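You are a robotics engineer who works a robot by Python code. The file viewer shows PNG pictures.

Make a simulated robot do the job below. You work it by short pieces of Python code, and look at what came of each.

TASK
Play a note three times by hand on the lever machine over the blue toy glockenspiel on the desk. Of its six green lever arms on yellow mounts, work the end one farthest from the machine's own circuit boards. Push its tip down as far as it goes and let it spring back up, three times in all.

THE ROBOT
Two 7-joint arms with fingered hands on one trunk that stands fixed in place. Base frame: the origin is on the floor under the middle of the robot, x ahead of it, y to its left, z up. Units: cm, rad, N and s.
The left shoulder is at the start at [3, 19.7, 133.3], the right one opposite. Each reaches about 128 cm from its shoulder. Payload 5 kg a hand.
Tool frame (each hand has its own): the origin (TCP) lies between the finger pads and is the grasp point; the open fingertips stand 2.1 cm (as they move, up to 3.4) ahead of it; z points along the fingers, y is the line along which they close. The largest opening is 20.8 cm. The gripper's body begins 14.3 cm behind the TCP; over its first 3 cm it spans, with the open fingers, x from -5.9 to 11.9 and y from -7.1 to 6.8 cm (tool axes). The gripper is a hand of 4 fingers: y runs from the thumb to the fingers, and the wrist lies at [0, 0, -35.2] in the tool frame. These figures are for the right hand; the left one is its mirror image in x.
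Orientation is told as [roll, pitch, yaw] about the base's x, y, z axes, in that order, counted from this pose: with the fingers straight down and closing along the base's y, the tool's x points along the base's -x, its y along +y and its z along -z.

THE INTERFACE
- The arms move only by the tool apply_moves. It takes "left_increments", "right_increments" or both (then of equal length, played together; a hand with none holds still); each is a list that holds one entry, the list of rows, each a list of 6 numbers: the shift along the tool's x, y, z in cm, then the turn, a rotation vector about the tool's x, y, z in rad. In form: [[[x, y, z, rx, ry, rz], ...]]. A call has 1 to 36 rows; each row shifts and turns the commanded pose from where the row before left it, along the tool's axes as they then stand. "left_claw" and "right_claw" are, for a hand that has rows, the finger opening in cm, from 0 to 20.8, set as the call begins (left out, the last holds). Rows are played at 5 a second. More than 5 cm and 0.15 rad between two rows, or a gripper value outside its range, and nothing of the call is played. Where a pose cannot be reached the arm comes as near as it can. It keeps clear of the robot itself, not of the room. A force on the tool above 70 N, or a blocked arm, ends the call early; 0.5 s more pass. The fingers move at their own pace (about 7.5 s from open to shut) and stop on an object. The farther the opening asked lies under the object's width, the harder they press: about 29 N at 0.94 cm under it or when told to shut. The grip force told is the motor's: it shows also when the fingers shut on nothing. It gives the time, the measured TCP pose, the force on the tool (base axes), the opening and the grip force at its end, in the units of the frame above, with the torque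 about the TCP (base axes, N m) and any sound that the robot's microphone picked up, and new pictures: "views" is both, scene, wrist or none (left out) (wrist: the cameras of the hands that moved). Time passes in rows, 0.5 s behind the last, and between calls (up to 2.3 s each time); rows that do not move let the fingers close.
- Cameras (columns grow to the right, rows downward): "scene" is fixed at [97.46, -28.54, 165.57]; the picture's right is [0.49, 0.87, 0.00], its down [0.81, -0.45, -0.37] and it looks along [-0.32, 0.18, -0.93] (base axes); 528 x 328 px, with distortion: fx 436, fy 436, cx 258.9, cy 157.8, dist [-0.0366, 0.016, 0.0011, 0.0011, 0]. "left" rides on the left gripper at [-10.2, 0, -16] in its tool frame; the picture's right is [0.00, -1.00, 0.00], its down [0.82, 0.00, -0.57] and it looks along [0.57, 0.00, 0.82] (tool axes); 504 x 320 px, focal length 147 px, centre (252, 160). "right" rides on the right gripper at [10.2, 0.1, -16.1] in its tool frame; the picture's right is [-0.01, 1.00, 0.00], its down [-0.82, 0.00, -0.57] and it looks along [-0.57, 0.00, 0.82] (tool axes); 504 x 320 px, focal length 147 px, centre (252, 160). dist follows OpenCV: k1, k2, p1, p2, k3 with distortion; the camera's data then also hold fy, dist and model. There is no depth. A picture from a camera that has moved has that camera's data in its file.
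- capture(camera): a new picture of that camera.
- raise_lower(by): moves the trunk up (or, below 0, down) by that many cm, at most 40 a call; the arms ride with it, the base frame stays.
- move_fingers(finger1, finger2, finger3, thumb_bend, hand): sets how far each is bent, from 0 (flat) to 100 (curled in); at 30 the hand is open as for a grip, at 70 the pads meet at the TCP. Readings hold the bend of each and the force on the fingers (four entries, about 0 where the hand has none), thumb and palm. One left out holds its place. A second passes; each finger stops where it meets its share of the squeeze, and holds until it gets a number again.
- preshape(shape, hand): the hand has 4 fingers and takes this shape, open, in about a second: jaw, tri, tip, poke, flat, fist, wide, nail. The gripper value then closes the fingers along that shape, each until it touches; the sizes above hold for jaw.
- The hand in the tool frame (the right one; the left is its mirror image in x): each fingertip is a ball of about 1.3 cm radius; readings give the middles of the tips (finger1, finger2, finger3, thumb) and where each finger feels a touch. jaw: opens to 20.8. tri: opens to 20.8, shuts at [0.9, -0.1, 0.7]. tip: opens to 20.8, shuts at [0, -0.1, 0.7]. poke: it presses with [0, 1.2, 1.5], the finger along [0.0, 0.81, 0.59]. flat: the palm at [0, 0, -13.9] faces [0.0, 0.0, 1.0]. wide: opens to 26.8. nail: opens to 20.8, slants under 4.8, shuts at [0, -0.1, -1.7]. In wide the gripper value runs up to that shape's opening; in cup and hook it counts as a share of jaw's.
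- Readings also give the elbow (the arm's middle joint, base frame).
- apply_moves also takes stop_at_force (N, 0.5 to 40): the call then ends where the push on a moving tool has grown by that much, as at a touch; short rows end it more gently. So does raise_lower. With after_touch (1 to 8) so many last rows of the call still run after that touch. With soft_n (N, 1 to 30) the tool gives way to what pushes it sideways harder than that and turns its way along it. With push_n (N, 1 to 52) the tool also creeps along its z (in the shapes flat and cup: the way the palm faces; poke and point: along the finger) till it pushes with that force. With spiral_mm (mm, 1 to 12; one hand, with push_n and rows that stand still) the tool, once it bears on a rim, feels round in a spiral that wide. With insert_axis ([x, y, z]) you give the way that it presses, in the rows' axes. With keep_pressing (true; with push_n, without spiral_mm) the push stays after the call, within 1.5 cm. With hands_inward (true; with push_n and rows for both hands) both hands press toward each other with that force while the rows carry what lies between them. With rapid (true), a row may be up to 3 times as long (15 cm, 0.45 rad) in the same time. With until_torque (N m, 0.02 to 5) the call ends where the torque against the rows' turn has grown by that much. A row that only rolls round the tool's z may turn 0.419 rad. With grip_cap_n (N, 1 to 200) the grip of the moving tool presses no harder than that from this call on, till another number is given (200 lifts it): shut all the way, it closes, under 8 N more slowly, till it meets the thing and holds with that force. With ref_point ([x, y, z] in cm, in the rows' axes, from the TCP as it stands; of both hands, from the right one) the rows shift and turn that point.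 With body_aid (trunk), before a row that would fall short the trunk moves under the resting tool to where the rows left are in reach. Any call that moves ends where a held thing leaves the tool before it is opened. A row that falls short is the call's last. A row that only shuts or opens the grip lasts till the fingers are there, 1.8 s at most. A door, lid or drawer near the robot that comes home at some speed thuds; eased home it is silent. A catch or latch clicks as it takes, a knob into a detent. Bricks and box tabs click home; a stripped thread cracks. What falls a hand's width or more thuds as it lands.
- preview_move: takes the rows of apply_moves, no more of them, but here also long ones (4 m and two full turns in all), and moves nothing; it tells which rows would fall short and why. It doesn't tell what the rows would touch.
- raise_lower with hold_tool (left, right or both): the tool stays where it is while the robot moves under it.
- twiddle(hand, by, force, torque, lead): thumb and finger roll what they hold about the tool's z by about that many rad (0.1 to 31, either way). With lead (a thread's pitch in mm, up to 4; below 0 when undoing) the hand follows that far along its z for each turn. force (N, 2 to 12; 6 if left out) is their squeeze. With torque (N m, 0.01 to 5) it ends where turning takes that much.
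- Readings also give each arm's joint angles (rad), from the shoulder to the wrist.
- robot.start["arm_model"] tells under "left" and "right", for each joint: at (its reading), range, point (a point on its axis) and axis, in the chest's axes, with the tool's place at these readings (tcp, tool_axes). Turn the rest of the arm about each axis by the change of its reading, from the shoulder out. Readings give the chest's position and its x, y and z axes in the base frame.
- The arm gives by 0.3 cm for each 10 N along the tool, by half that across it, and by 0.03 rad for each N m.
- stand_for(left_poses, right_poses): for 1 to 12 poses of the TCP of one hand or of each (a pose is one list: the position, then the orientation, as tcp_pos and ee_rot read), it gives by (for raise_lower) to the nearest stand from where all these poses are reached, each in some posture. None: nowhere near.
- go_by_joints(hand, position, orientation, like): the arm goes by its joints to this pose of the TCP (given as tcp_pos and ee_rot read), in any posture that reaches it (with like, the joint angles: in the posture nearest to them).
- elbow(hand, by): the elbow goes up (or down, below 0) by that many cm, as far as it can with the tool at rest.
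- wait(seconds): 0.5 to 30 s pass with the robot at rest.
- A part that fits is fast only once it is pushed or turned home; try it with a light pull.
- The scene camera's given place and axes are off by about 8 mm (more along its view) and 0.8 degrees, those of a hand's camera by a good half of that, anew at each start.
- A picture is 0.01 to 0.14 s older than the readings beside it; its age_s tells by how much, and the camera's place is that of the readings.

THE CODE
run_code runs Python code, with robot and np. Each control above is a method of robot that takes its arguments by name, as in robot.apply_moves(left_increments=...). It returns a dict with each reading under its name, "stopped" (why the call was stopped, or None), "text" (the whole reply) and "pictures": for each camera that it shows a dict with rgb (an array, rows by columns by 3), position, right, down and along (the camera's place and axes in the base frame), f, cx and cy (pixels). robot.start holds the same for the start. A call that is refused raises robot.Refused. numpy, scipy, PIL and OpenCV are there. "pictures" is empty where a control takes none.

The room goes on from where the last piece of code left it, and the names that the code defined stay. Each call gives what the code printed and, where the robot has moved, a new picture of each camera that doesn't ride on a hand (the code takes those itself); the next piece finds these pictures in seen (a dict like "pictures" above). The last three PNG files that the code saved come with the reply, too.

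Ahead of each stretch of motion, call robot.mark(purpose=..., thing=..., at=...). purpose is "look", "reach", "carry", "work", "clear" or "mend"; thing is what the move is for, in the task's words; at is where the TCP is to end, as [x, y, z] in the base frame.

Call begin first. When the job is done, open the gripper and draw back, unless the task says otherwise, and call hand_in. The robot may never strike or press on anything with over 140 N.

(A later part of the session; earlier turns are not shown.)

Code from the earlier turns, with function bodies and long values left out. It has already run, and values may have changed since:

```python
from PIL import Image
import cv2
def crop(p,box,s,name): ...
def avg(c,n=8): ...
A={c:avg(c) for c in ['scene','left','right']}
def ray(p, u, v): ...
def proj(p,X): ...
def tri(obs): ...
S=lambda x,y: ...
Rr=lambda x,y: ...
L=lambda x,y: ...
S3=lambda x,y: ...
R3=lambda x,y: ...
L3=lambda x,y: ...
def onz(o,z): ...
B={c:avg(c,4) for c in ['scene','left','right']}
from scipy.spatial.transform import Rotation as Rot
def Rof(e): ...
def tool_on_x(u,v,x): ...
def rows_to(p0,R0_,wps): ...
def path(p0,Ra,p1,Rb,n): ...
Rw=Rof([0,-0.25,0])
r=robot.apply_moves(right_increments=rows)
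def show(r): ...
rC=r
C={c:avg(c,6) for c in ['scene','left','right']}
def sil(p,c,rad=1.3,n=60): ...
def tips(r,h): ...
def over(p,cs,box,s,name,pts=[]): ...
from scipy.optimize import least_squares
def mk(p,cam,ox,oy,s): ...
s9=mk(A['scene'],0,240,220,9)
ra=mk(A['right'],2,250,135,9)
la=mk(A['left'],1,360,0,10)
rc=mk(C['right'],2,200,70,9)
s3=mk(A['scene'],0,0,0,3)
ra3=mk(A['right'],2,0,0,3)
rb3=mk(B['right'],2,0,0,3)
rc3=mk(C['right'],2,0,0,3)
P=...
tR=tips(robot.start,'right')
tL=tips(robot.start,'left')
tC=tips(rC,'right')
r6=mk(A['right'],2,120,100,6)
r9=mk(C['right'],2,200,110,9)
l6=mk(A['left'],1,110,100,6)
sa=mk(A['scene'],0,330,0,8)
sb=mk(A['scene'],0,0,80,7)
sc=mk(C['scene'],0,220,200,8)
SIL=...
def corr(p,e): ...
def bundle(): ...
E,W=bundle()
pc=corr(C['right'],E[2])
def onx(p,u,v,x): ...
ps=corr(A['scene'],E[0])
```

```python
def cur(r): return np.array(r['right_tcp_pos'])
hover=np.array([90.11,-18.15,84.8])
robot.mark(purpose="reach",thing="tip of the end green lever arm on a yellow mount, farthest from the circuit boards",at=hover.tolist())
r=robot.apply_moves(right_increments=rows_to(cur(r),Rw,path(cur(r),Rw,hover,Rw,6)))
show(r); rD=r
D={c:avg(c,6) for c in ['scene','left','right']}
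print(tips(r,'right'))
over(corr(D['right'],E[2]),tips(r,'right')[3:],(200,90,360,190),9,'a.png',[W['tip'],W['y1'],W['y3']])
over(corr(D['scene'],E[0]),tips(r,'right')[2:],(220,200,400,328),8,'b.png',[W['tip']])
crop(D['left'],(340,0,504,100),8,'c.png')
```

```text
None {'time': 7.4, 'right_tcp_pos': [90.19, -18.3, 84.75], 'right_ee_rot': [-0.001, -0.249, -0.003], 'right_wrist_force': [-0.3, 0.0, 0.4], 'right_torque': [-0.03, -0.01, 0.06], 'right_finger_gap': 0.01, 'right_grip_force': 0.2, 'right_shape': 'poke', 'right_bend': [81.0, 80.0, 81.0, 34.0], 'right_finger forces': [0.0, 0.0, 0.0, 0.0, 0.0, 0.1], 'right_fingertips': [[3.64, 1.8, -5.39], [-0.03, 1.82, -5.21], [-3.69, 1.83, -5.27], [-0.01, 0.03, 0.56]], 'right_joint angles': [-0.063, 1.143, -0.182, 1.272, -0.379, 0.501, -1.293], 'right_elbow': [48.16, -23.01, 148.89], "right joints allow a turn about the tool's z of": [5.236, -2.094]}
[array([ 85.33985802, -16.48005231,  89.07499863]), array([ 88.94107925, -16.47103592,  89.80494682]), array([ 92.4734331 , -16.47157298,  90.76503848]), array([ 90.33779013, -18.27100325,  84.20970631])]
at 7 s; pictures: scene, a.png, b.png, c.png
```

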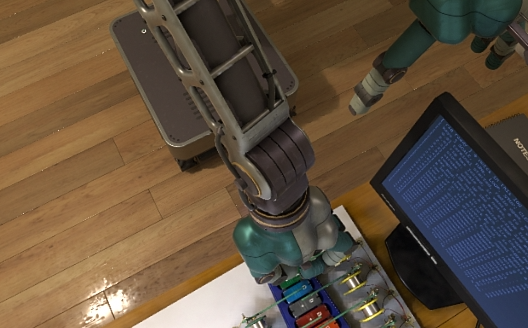

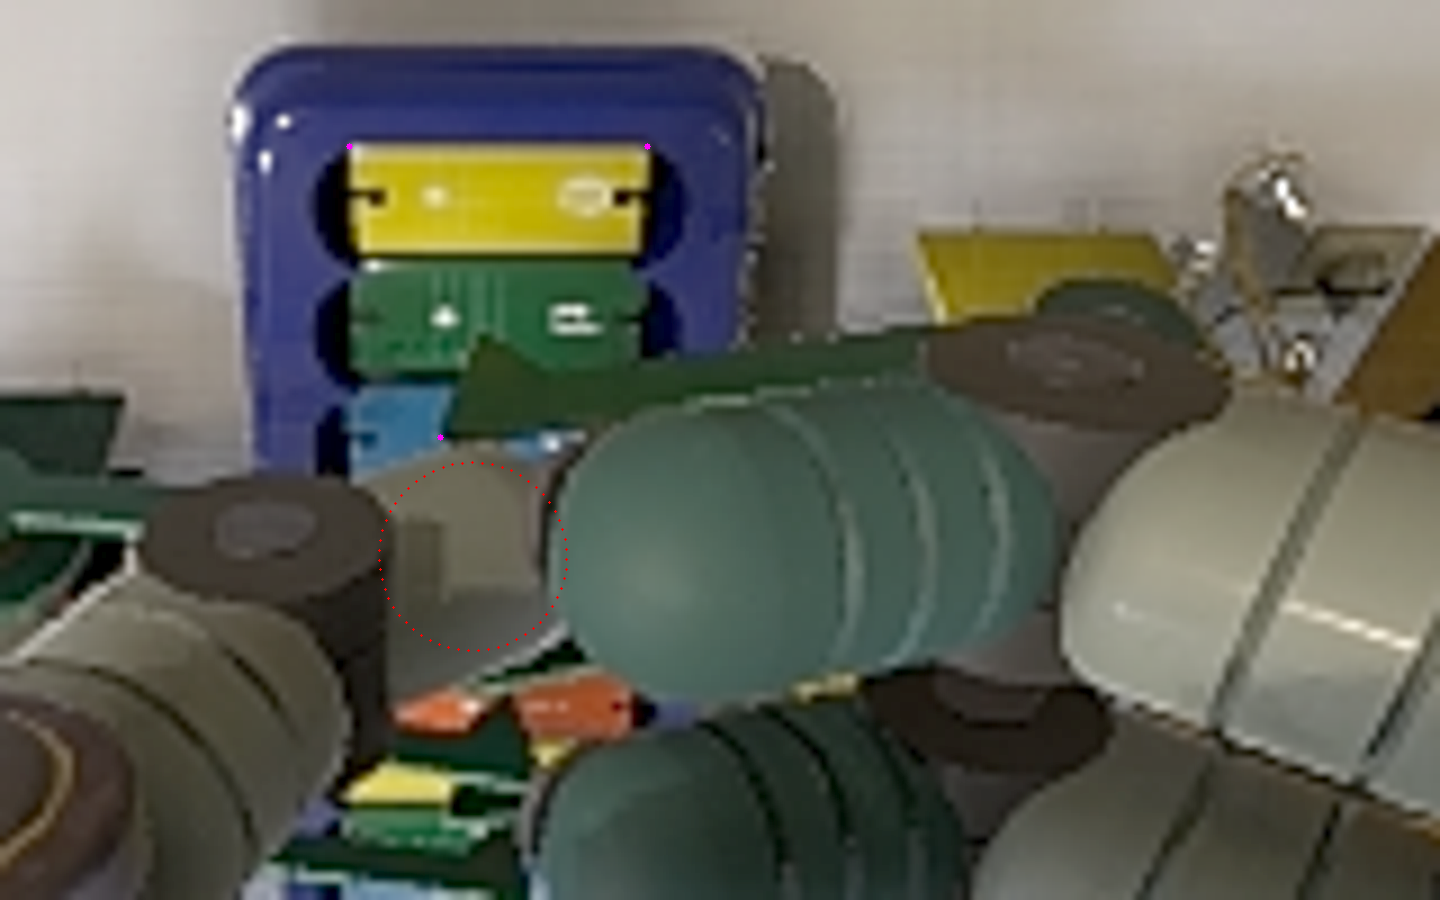

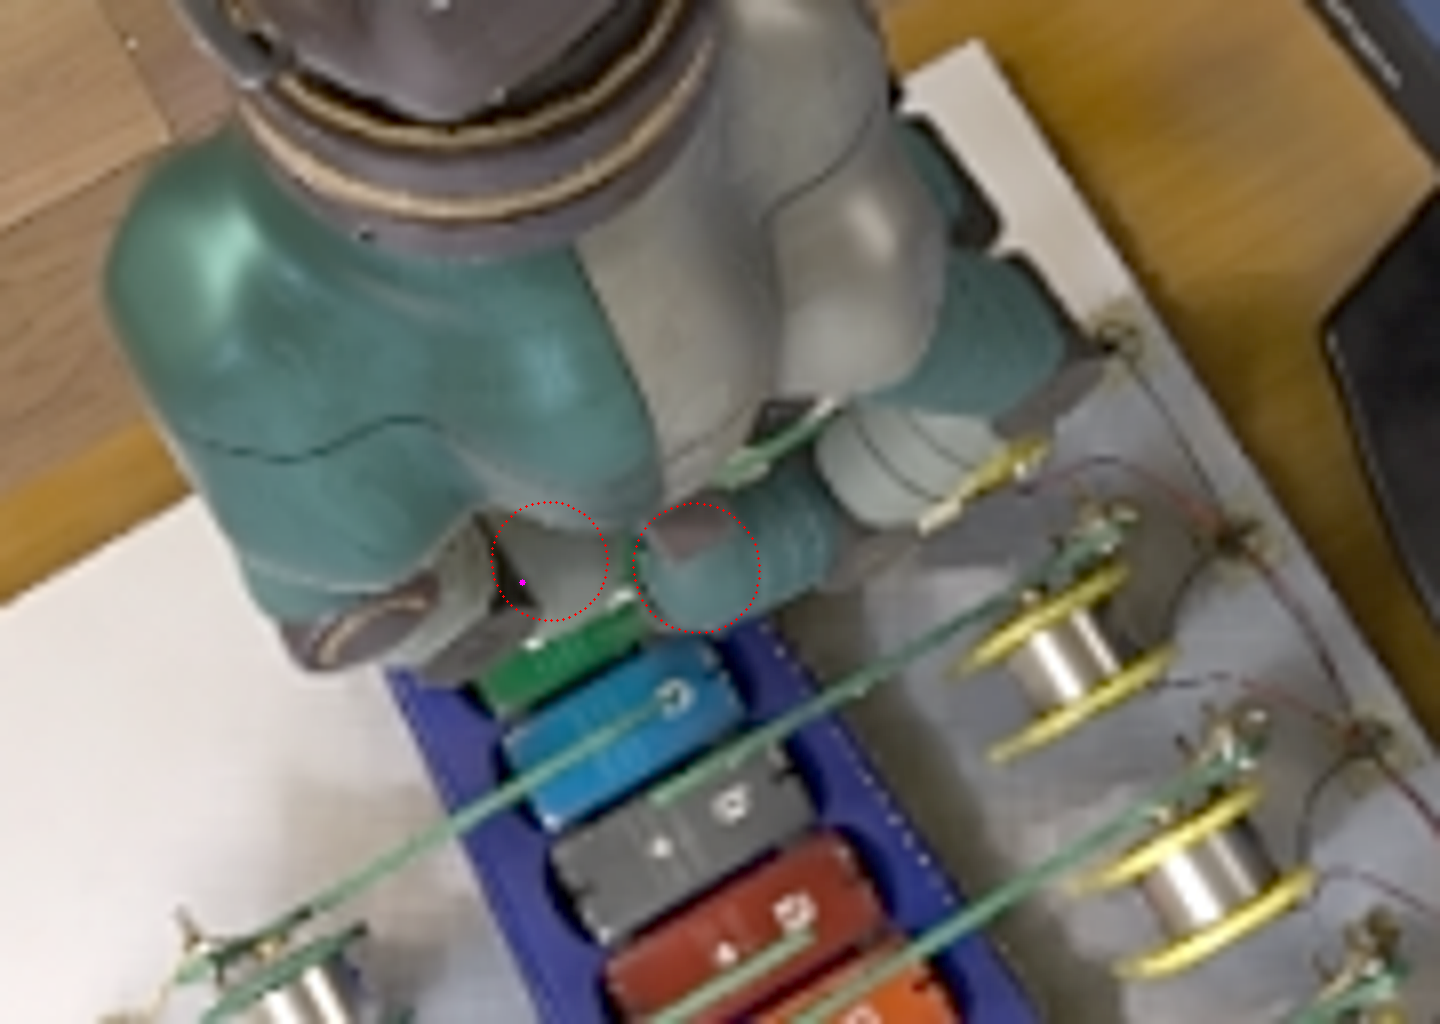

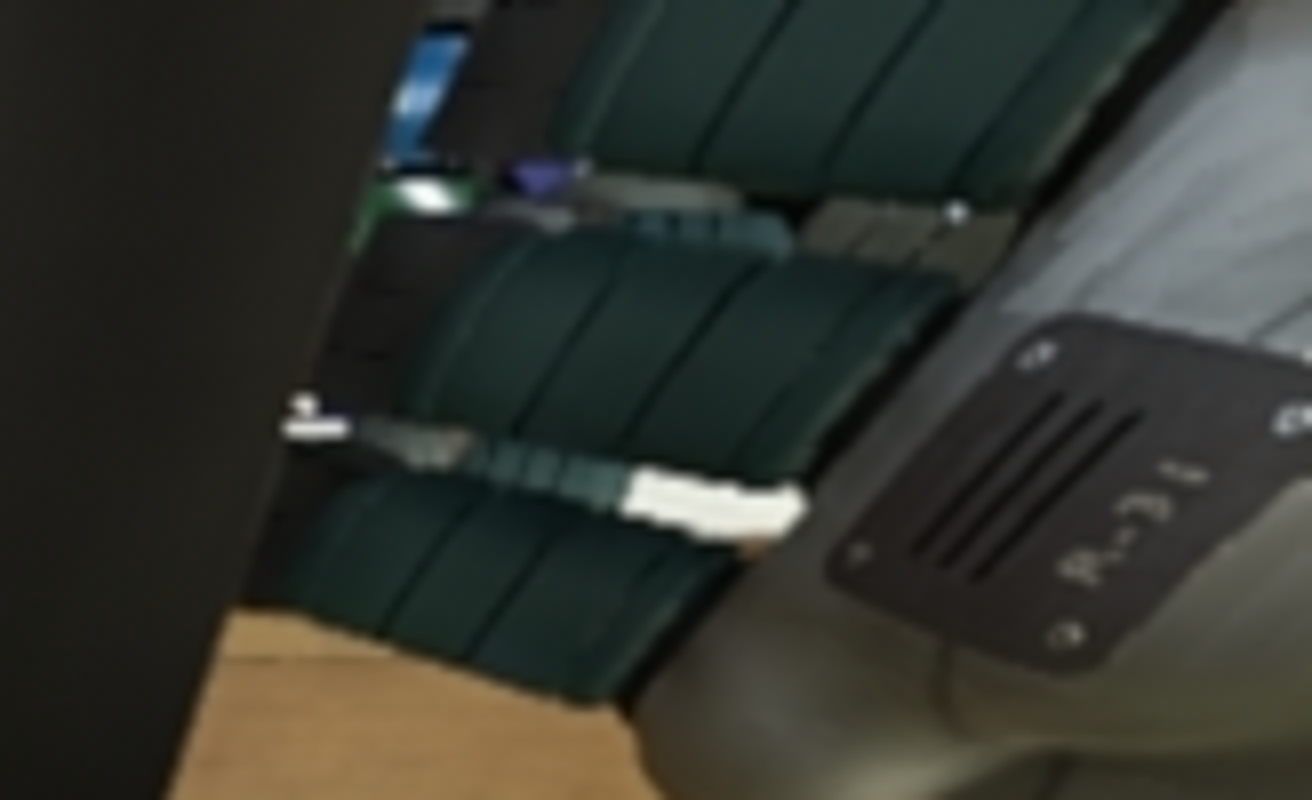

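```python
def wrows(steps): return [[[float(x) for x in Rw.T@np.array(s,float)]+[0.,0.,0.] for s in steps]]
TH="tip of the end green lever arm on a yellow mount, farthest from the circuit boards"
robot.mark(purpose="work",thing=TH,at=[90.12,-18.1,81.9])
steps=[[-0.035,0.13,-0.45]]*2+[[0,-0.02,-0.45]]*3+[[0,-0.01,-0.16]]*9
r=robot.apply_moves(right_increments=wrows(steps),stop_at_force=4,views='wrist')
print(r['text']); r1=r
print(tips(r,'right')[3])
over(corr(r['pictures']['right'],E[2]),tips(r,'right')[3:],(200,90,360,190),9,'a.png',[W['tip'],W['y1'],W['y3'],[90.25,-18.05,77.6]])
```

```text
time: 9.3
left_tcp_pos: [76.18, 13.03, 106.63]
left_ee_rot: [-0.001, 0.002, 0.0]
left_wrist_force: [0.2, 1.1, -0.3]
left_torque: [0.02, 0.02, -0.01]
left_finger_gap: 20.78
left_grip_force: 0.0
left_shape: jaw
left_bend: [30.0, 30.0, 30.0, 30.0]
left_finger forces: [0.0, 0.1, 0.1, 0.2, 0.2, 0.0]
left_fingertips: [[-3.74, 11.68, 0.88], [-0.02, 11.63, 0.83], [3.65, 11.65, 0.79], [0.04, -12.02, 0.66]]
left_joint angles: [-0.286, 0.785, -0.239, 1.497, -0.227, 0.922, 1.824]
left_elbow: [38.7, 21.57, 165.6]
right_tcp_pos: [90.06, -18.11, 82.61]
right_ee_rot: [-0.001, -0.249, -0.003]
right_wrist_force: [-1.1, -0.7, -0.3]
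right_torque: [-0.01, 0.02, 0.0]
right_finger_gap: 0.01
right_grip_force: 0.1
right_shape: poke
right_bend: [81.0, 80.0, 81.0, 34.0]
right_finger forces: [0.1, 0.1, 0.1, 0.0, 1.2, 0.0]
right_fingertips: [[3.64, 1.8, -5.39], [-0.03, 1.82, -5.21], [-3.69, 1.83, -5.27], [-0.04, 0.01, 0.6]]
right_touch: [-, -, -, [0.67, 0.57, 2.31]]
right_joint angles: [-0.065, 1.182, -0.202, 1.255, -0.347, 0.478, -1.311]
right_elbow: [48.86, -22.56, 147.59]
right joints allow a turn about the tool's z of: [5.236, -2.094]
trunk travel left (down, up): [-18.6, 30.4]
chest position: [0.7, 0.01, 133.18]
chest axes: [[1.0, 0.0, -0.005], [0.0, 1.0, 0.0001], [0.005, -0.0001, 1.0]]
heard: thud
stopped in row 7 (right hand): the force on the tool changed by as much as was asked; the commanded pose now lies on the row's line, as far along as the tool got
[ 90.24665708 -18.10115994  82.03835239]
at 9 s; pictures: scene, a.png
```

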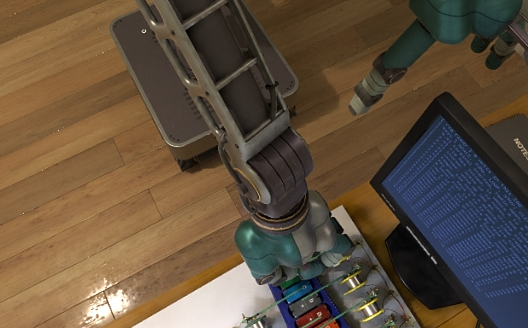

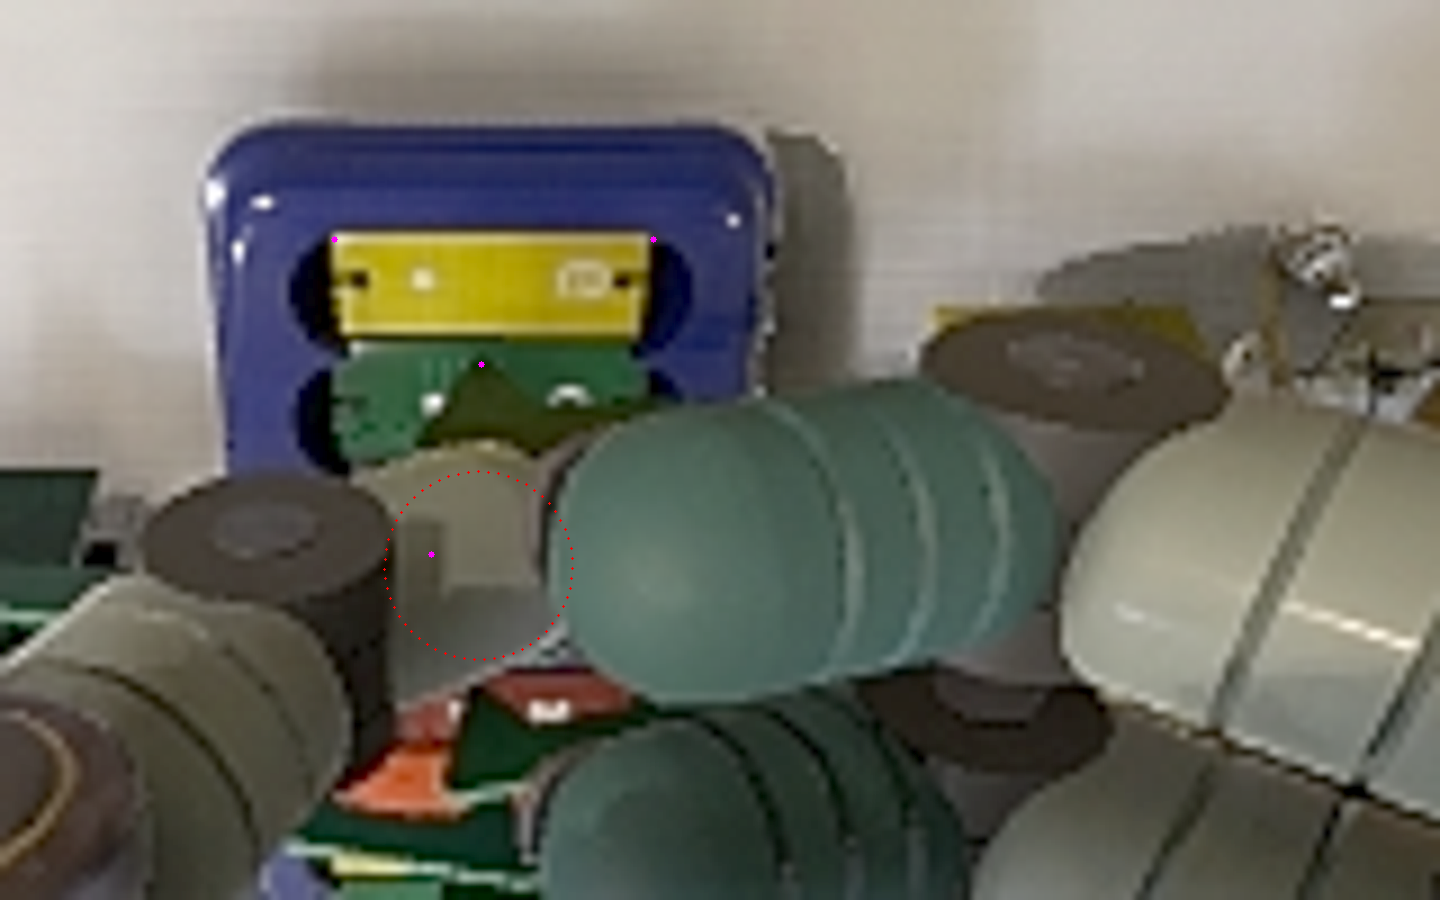

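```python
def brief(r):
    print(r['time'],r['right_tcp_pos'],'F',r['right_wrist_force'],'fingers',r['right_finger forces'],'touch',r.get('right_touch'),'heard',r.get('heard'),'|',r['stopped'])
r=robot.apply_moves(right_increments=wrows([[0,0,-0.09]]*2),views='wrist')
brief(r); rb=r
over(corr(r['pictures']['right'],E[2]),[],(200,90,360,190),9,'a.png',[W['tip'],W['y1'],W['y3'],[90.25,-18.05,77.6]])
if r['right_finger forces'][4]>3:
    up=84.8-cur(r)[2]
    robot.mark(purpose="work",thing=TH,at=[90.1,-18.1,84.8])
    r=robot.apply_moves(right_increments=wrows([[0,0,up/3]]*3),views='wrist')
    brief(r)
    over(corr(r['pictures']['right'],E[2]),[],(200,90,360,190),9,'b.png',[W['tip'],W['y1'],W['y3'],[90.25,-18.0,79.24]])
```

```text
9.9 [90.06, -18.12, 82.58] F [-0.3, -1.5, 6.9] fingers [0.0, 0.0, 0.0, 0.0, 6.6, 0.0] touch [None, None, None, [0.57, 0.53, 2.25]] heard None | None
11.0 [90.18, -18.08, 84.39] F [0.5, 0.9, 0.4] fingers [0.0, 0.0, 0.0, 0.0, 0.1, 0.1] touch None heard None | None
at 11 s; pictures: scene, a.png, b.png
```

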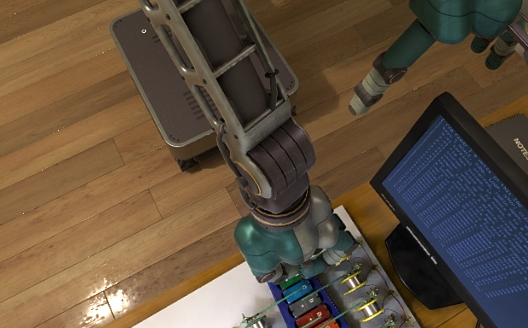

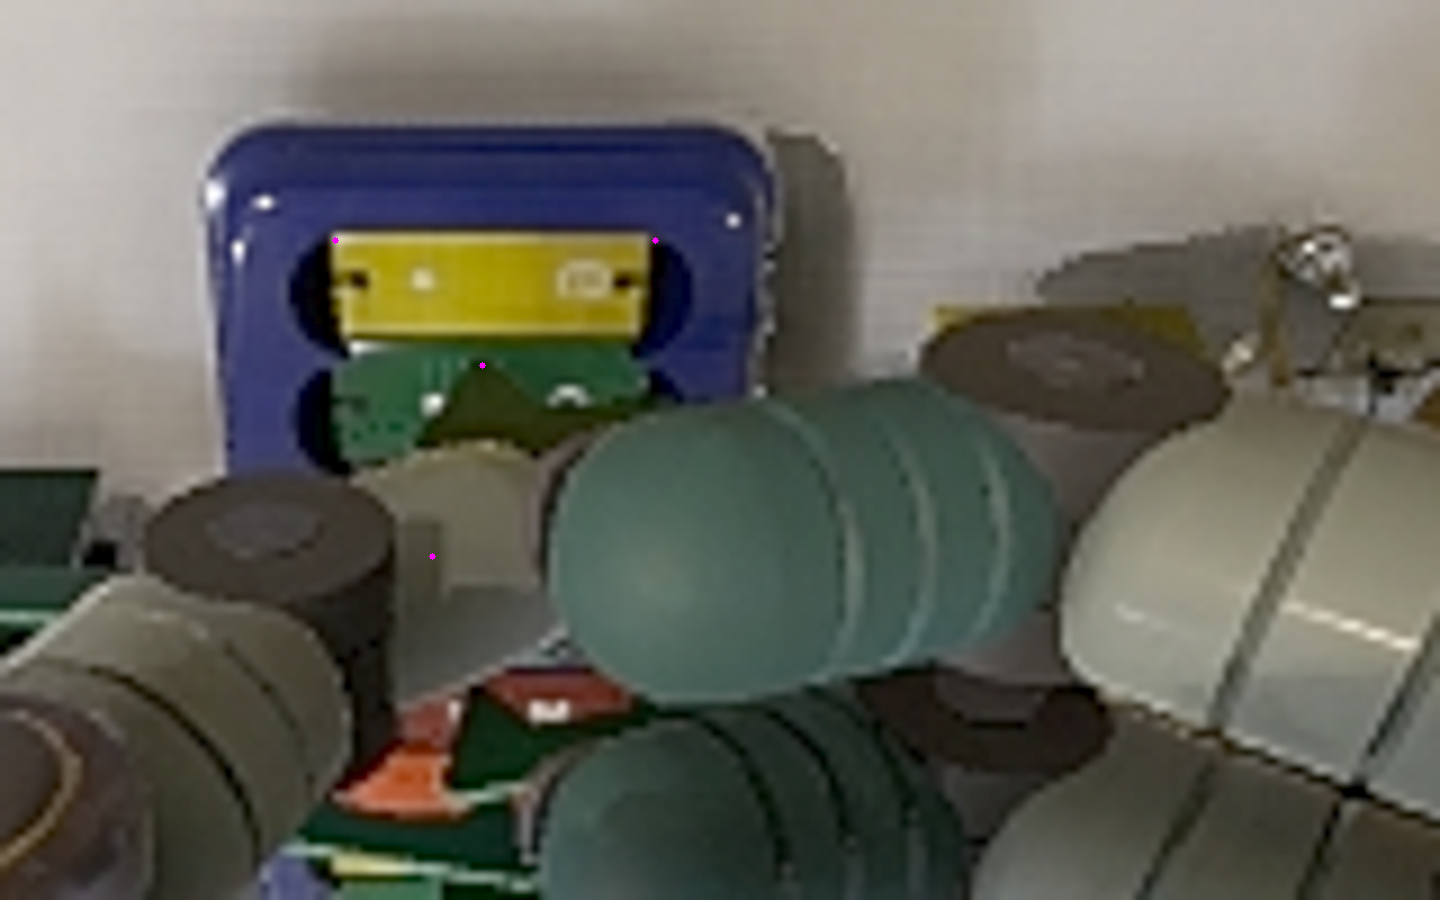

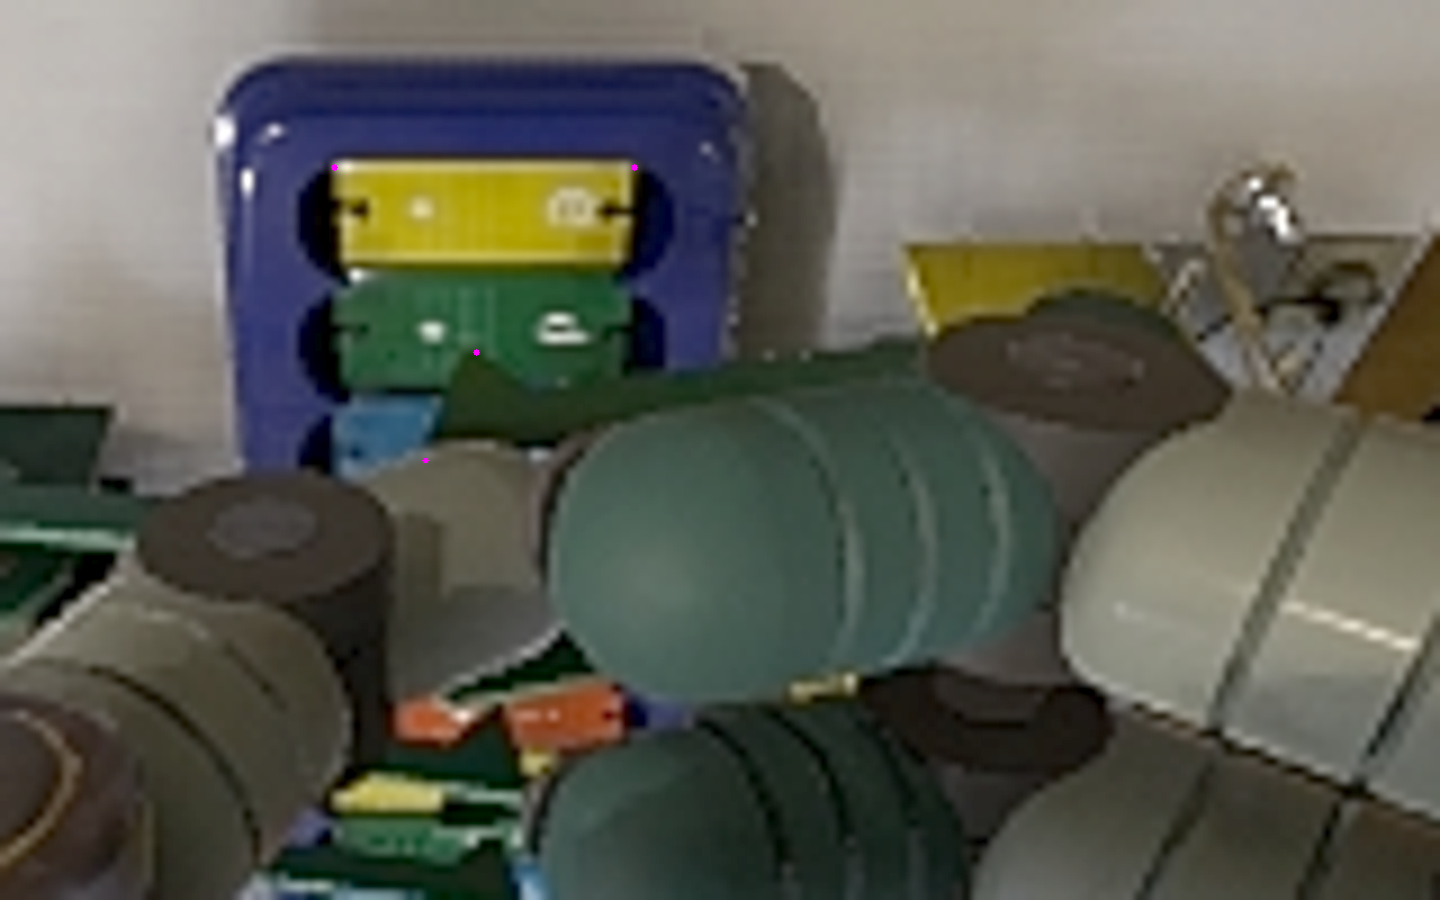

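```python
robot.mark(purpose="work",thing=TH,at=[90.1,-18.1,85.0])
steps=[[-0.01,0,-0.41]]*4+[[0,0,-0.16]]*5+[[0,0,0.85]]*3
r=robot.apply_moves(right_increments=wrows(steps),stop_at_force=4,after_touch=3,views='wrist')
brief(r); print(r['text'].split('chest axes')[1])
over(corr(r['pictures']['right'],E[2]),[],(200,90,360,190),9,'b.png',[W['tip'],W['y1'],W['y3'],[90.25,-18.0,79.24]])
```

```text
14.2 [90.17, -18.07, 85.02] F [-0.5, -0.2, -0.1] fingers [0.1, 0.0, 0.0, 0.0, 0.0, 0.0] touch None heard thud | None
: [[1.0, 0.0, -0.0051], [0.0, 1.0, 0.0001], [0.0051, -0.0001, 1.0]]
heard: thud
at 14 s; pictures: scene, b.png
```

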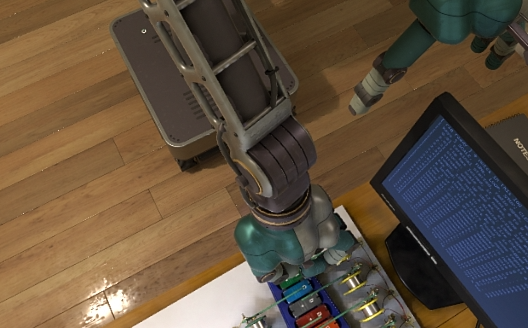

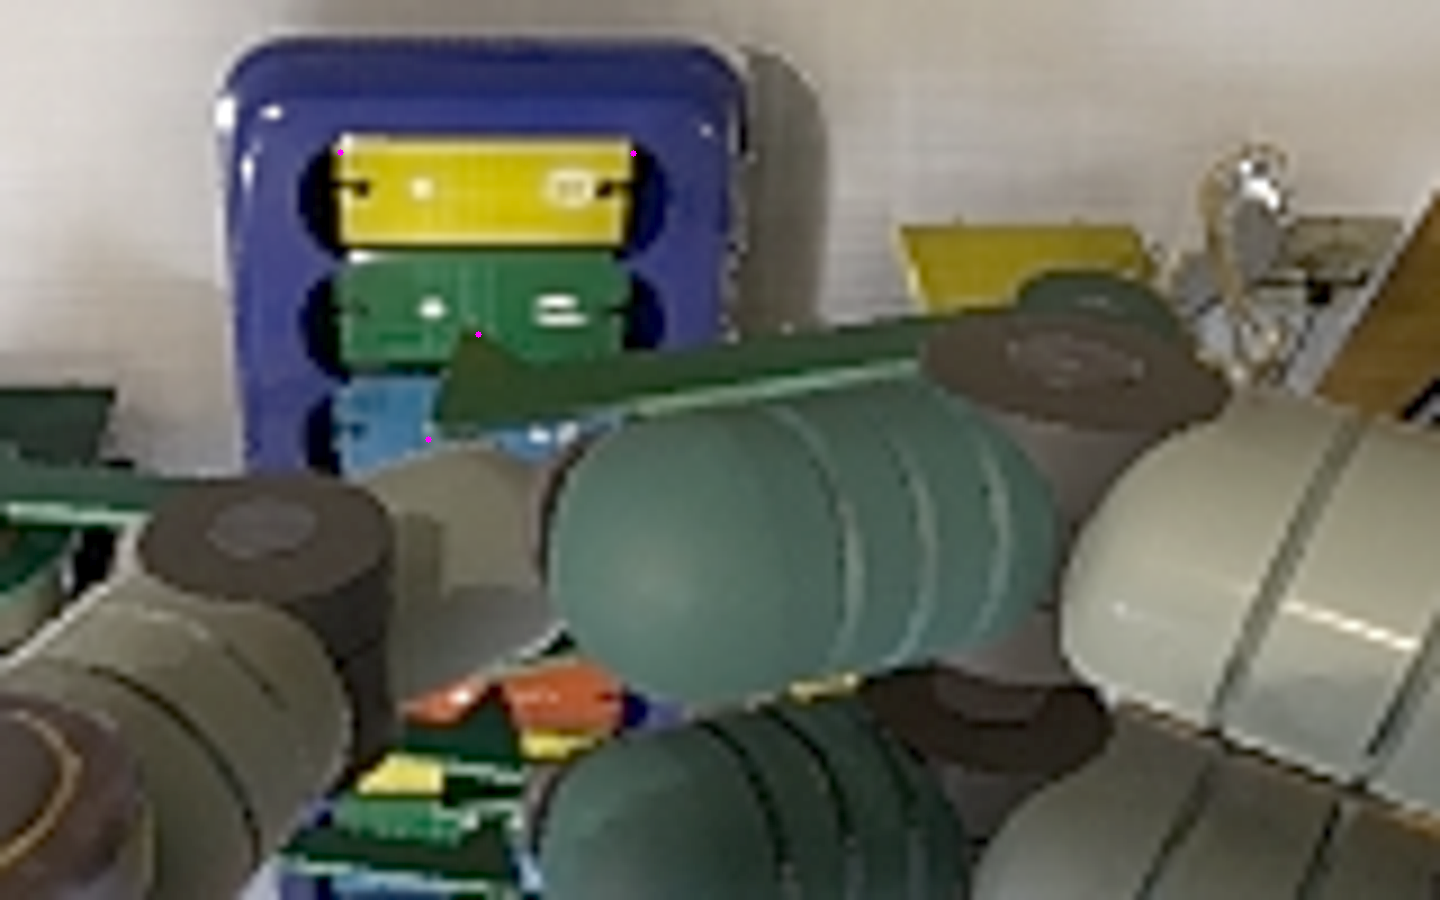

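```python
robot.mark(purpose="work",thing=TH,at=[90.1,-18.1,85.0])
steps=[[-0.01,0,-0.45]]*5+[[0,0,-0.16]]*5+[[0,0,0.85]]*3
r=robot.apply_moves(right_increments=wrows(steps),stop_at_force=4,after_touch=3,views='wrist')
brief(r); print(r['text'].split('chest axes')[1])
over(corr(r['pictures']['right'],E[2]),[],(200,90,360,190),9,'b.png',[W['tip'],W['y1'],W['y3'],[90.25,-18.0,79.24]])
```

```text
17.6 [89.99, -18.26, 84.91] F [0.3, -0.4, 0.2] fingers [0.1, 0.0, 0.0, 0.0, 0.1, 0.0] touch None heard thud | None
: [[1.0, 0.0, -0.0049], [0.0, 1.0, 0.0001], [0.0049, -0.0001, 1.0]]
heard: thud
at 18 s; pictures: scene, b.png
```

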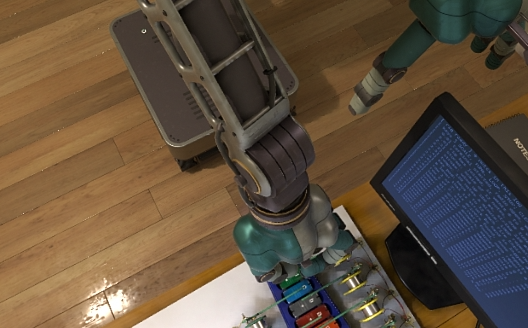

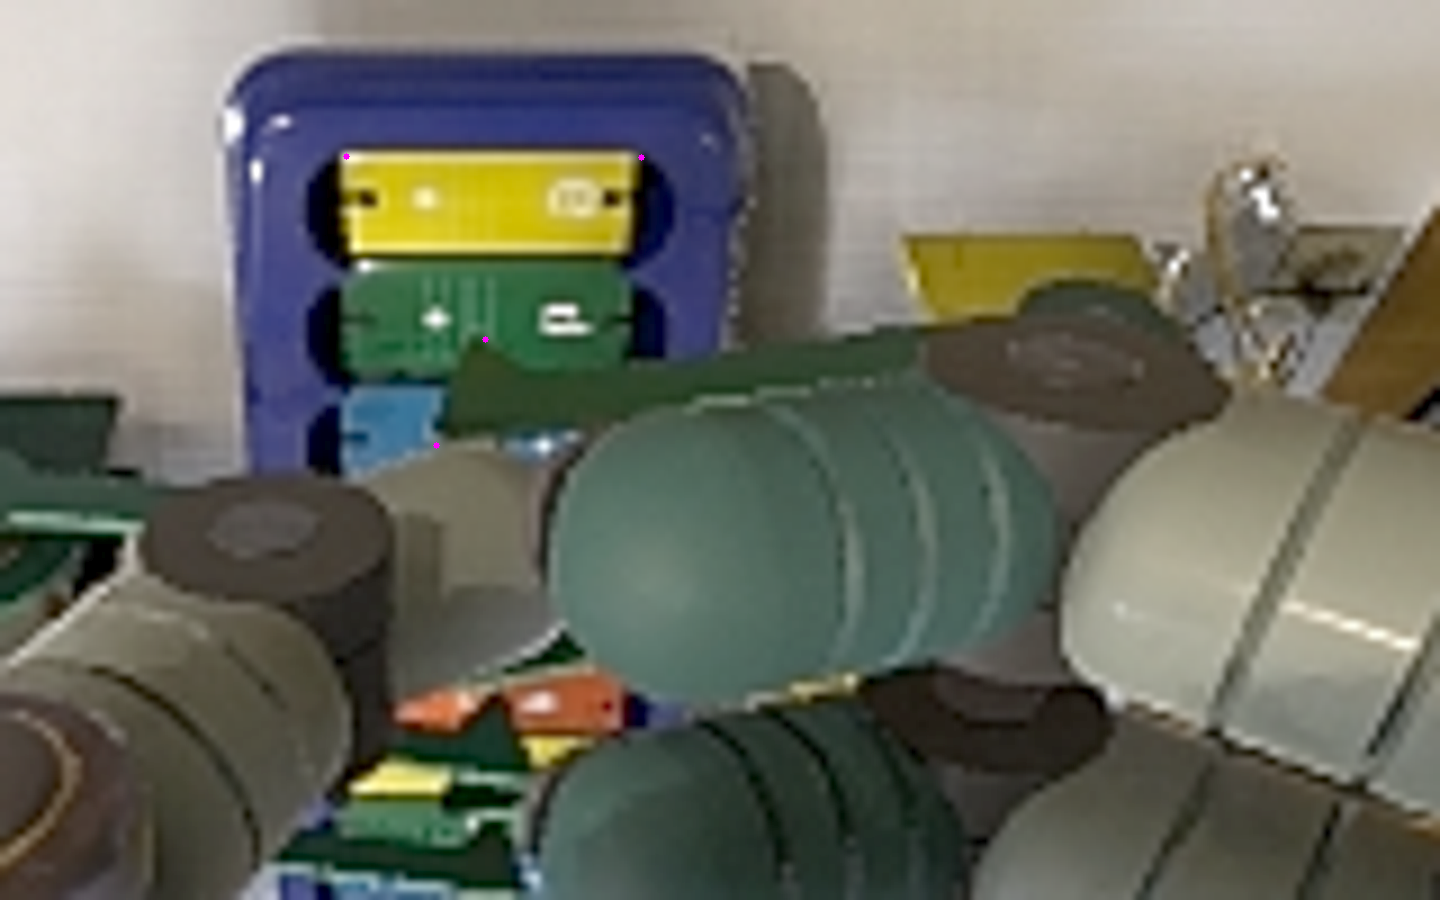

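```python
p0=cur(r); p2=np.array([76,-27,102.]); p1=p0+[-1,0,10]
robot.mark(purpose="clear",thing=TH,at=p2.tolist())
w=[]
for i in range(1,11):
    t=i/10; s=t*t*(3-2*t); w.append(((1-s)**2*p0+2*s*(1-s)*p1+s*s*p2,Rw))
r=robot.apply_moves(right_increments=rows_to(p0,Rw,w)); brief(r)
r=robot.preshape(shape='jaw',hand='right'); brief(r); print(r['right_finger_gap'])
F={c:avg(c,6) for c in ['scene','left','right']}
both=np.concatenate([A['scene']['rgb'][200:328,230:430],F['scene']['rgb'][200:328,230:430]],1); crop(both,(0,0,400,128),4,'a.png')
both=np.concatenate([A['left']['rgb'][0:80,360:490],F['left']['rgb'][0:80,360:490]],1); crop(both,(0,0,260,80),6,'b.png')
crop(F['right'],(0,0,504,320),3,'c.png')
```

```text
20.7 [76.23, -26.61, 102.12] F [-0.1, 0.5, 0.8] fingers [0.0, 0.0, 0.0, 0.0, 0.0, 0.1] touch None heard None | None
21.6 [76.23, -26.61, 102.13] F [-0.2, 0.3, 0.3] fingers [0.0, 0.0, 0.1, 0.1, 0.0, 0.0] touch None heard None | None
20.32
at 22 s; pictures: scene, a.png, b.png, c.png
```

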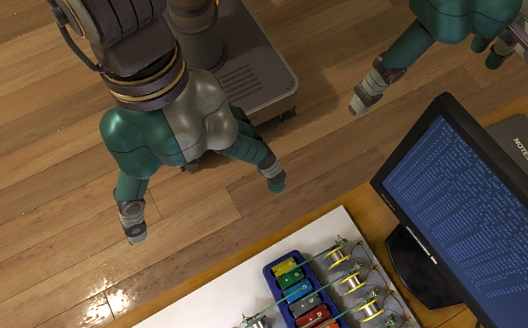

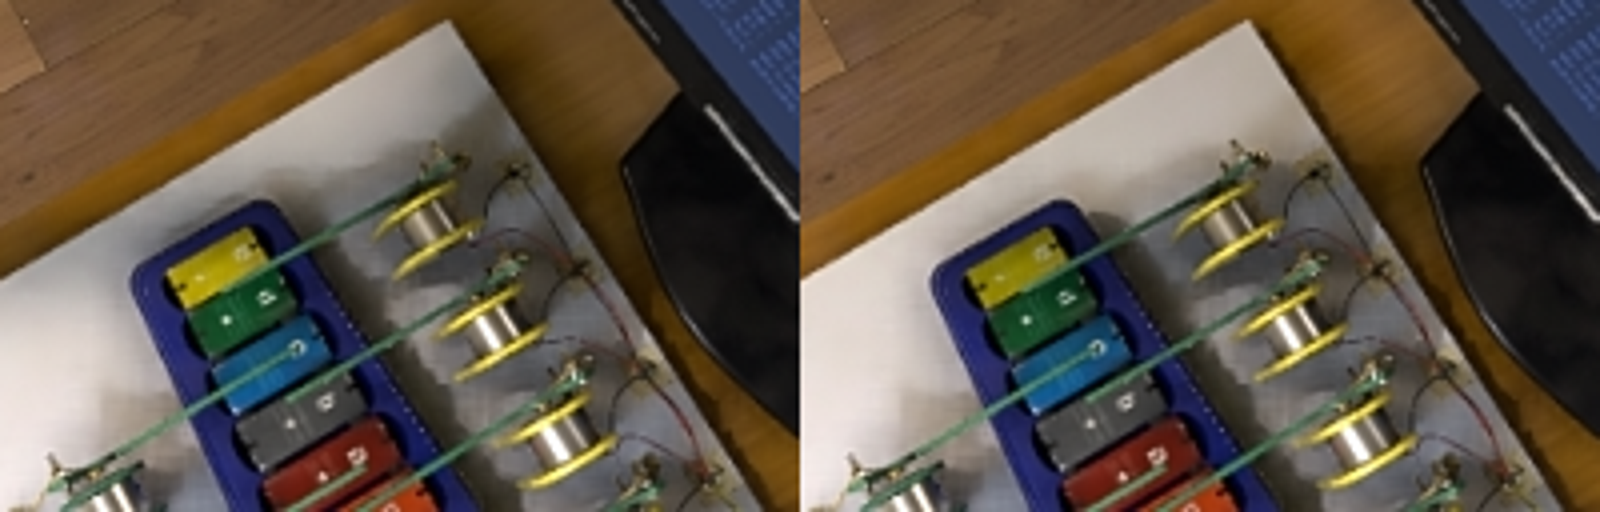

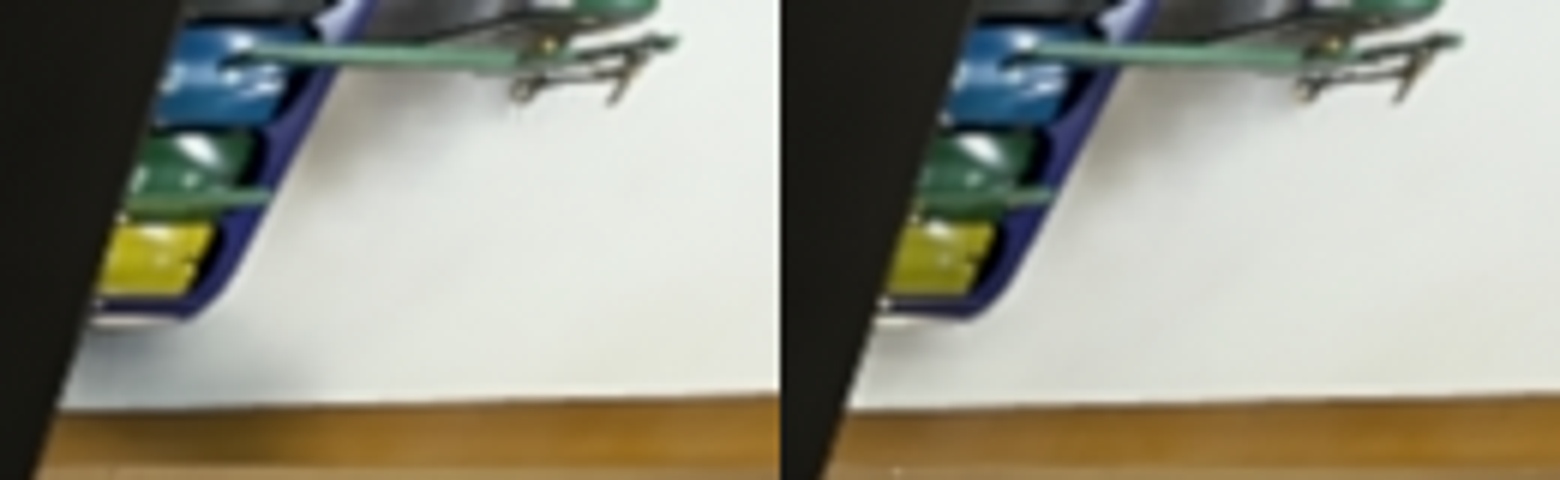

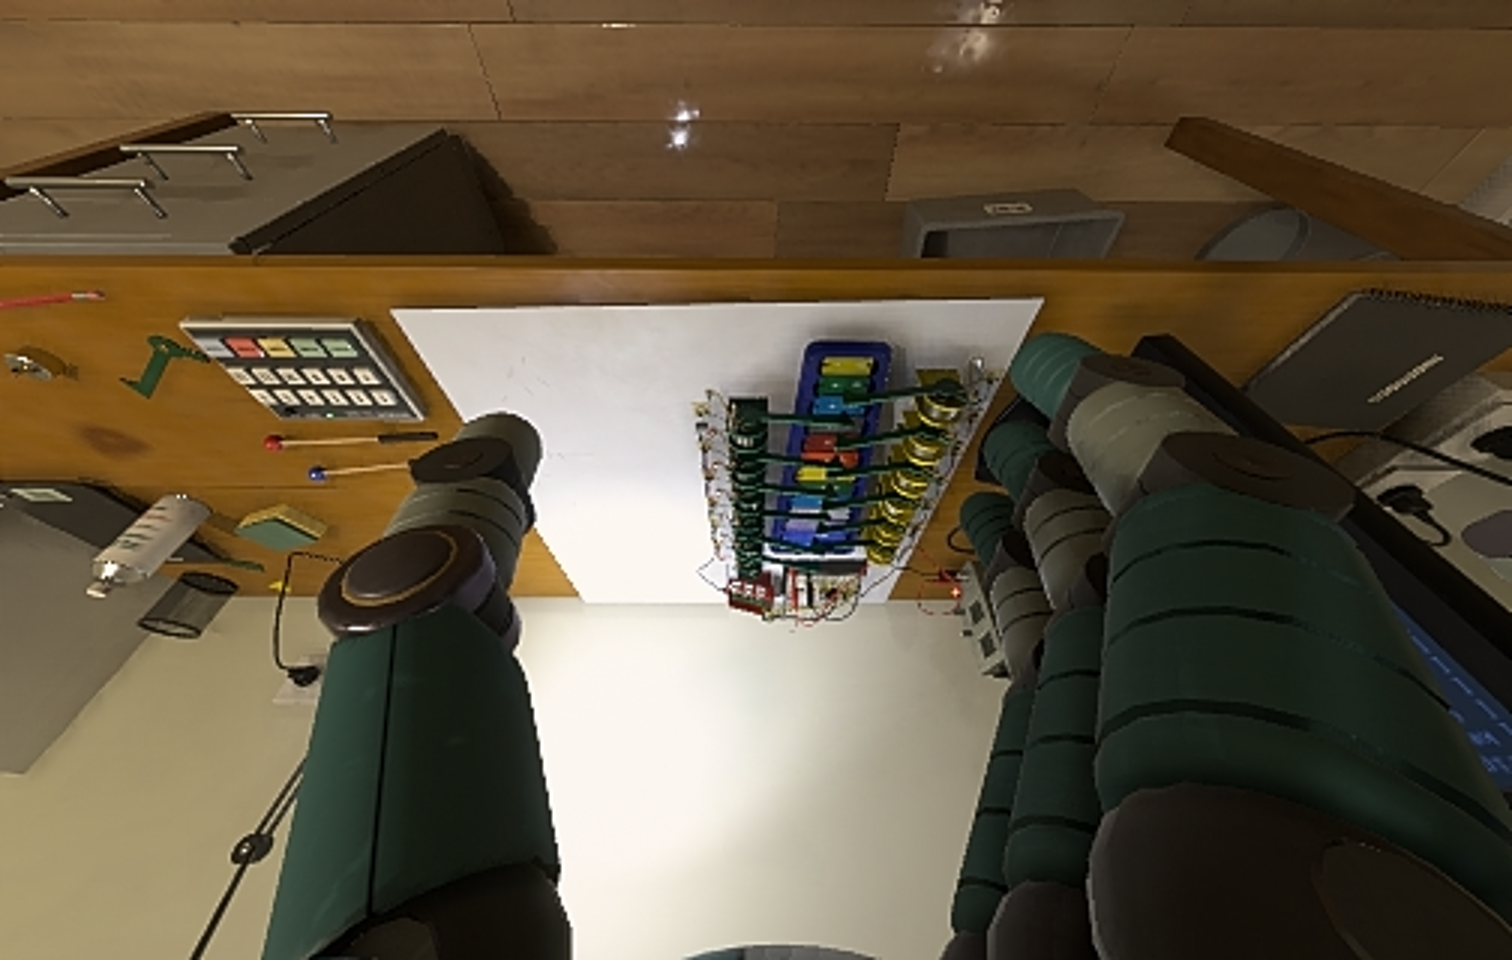

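Request:
hand_in()

```text
Handed in.
```

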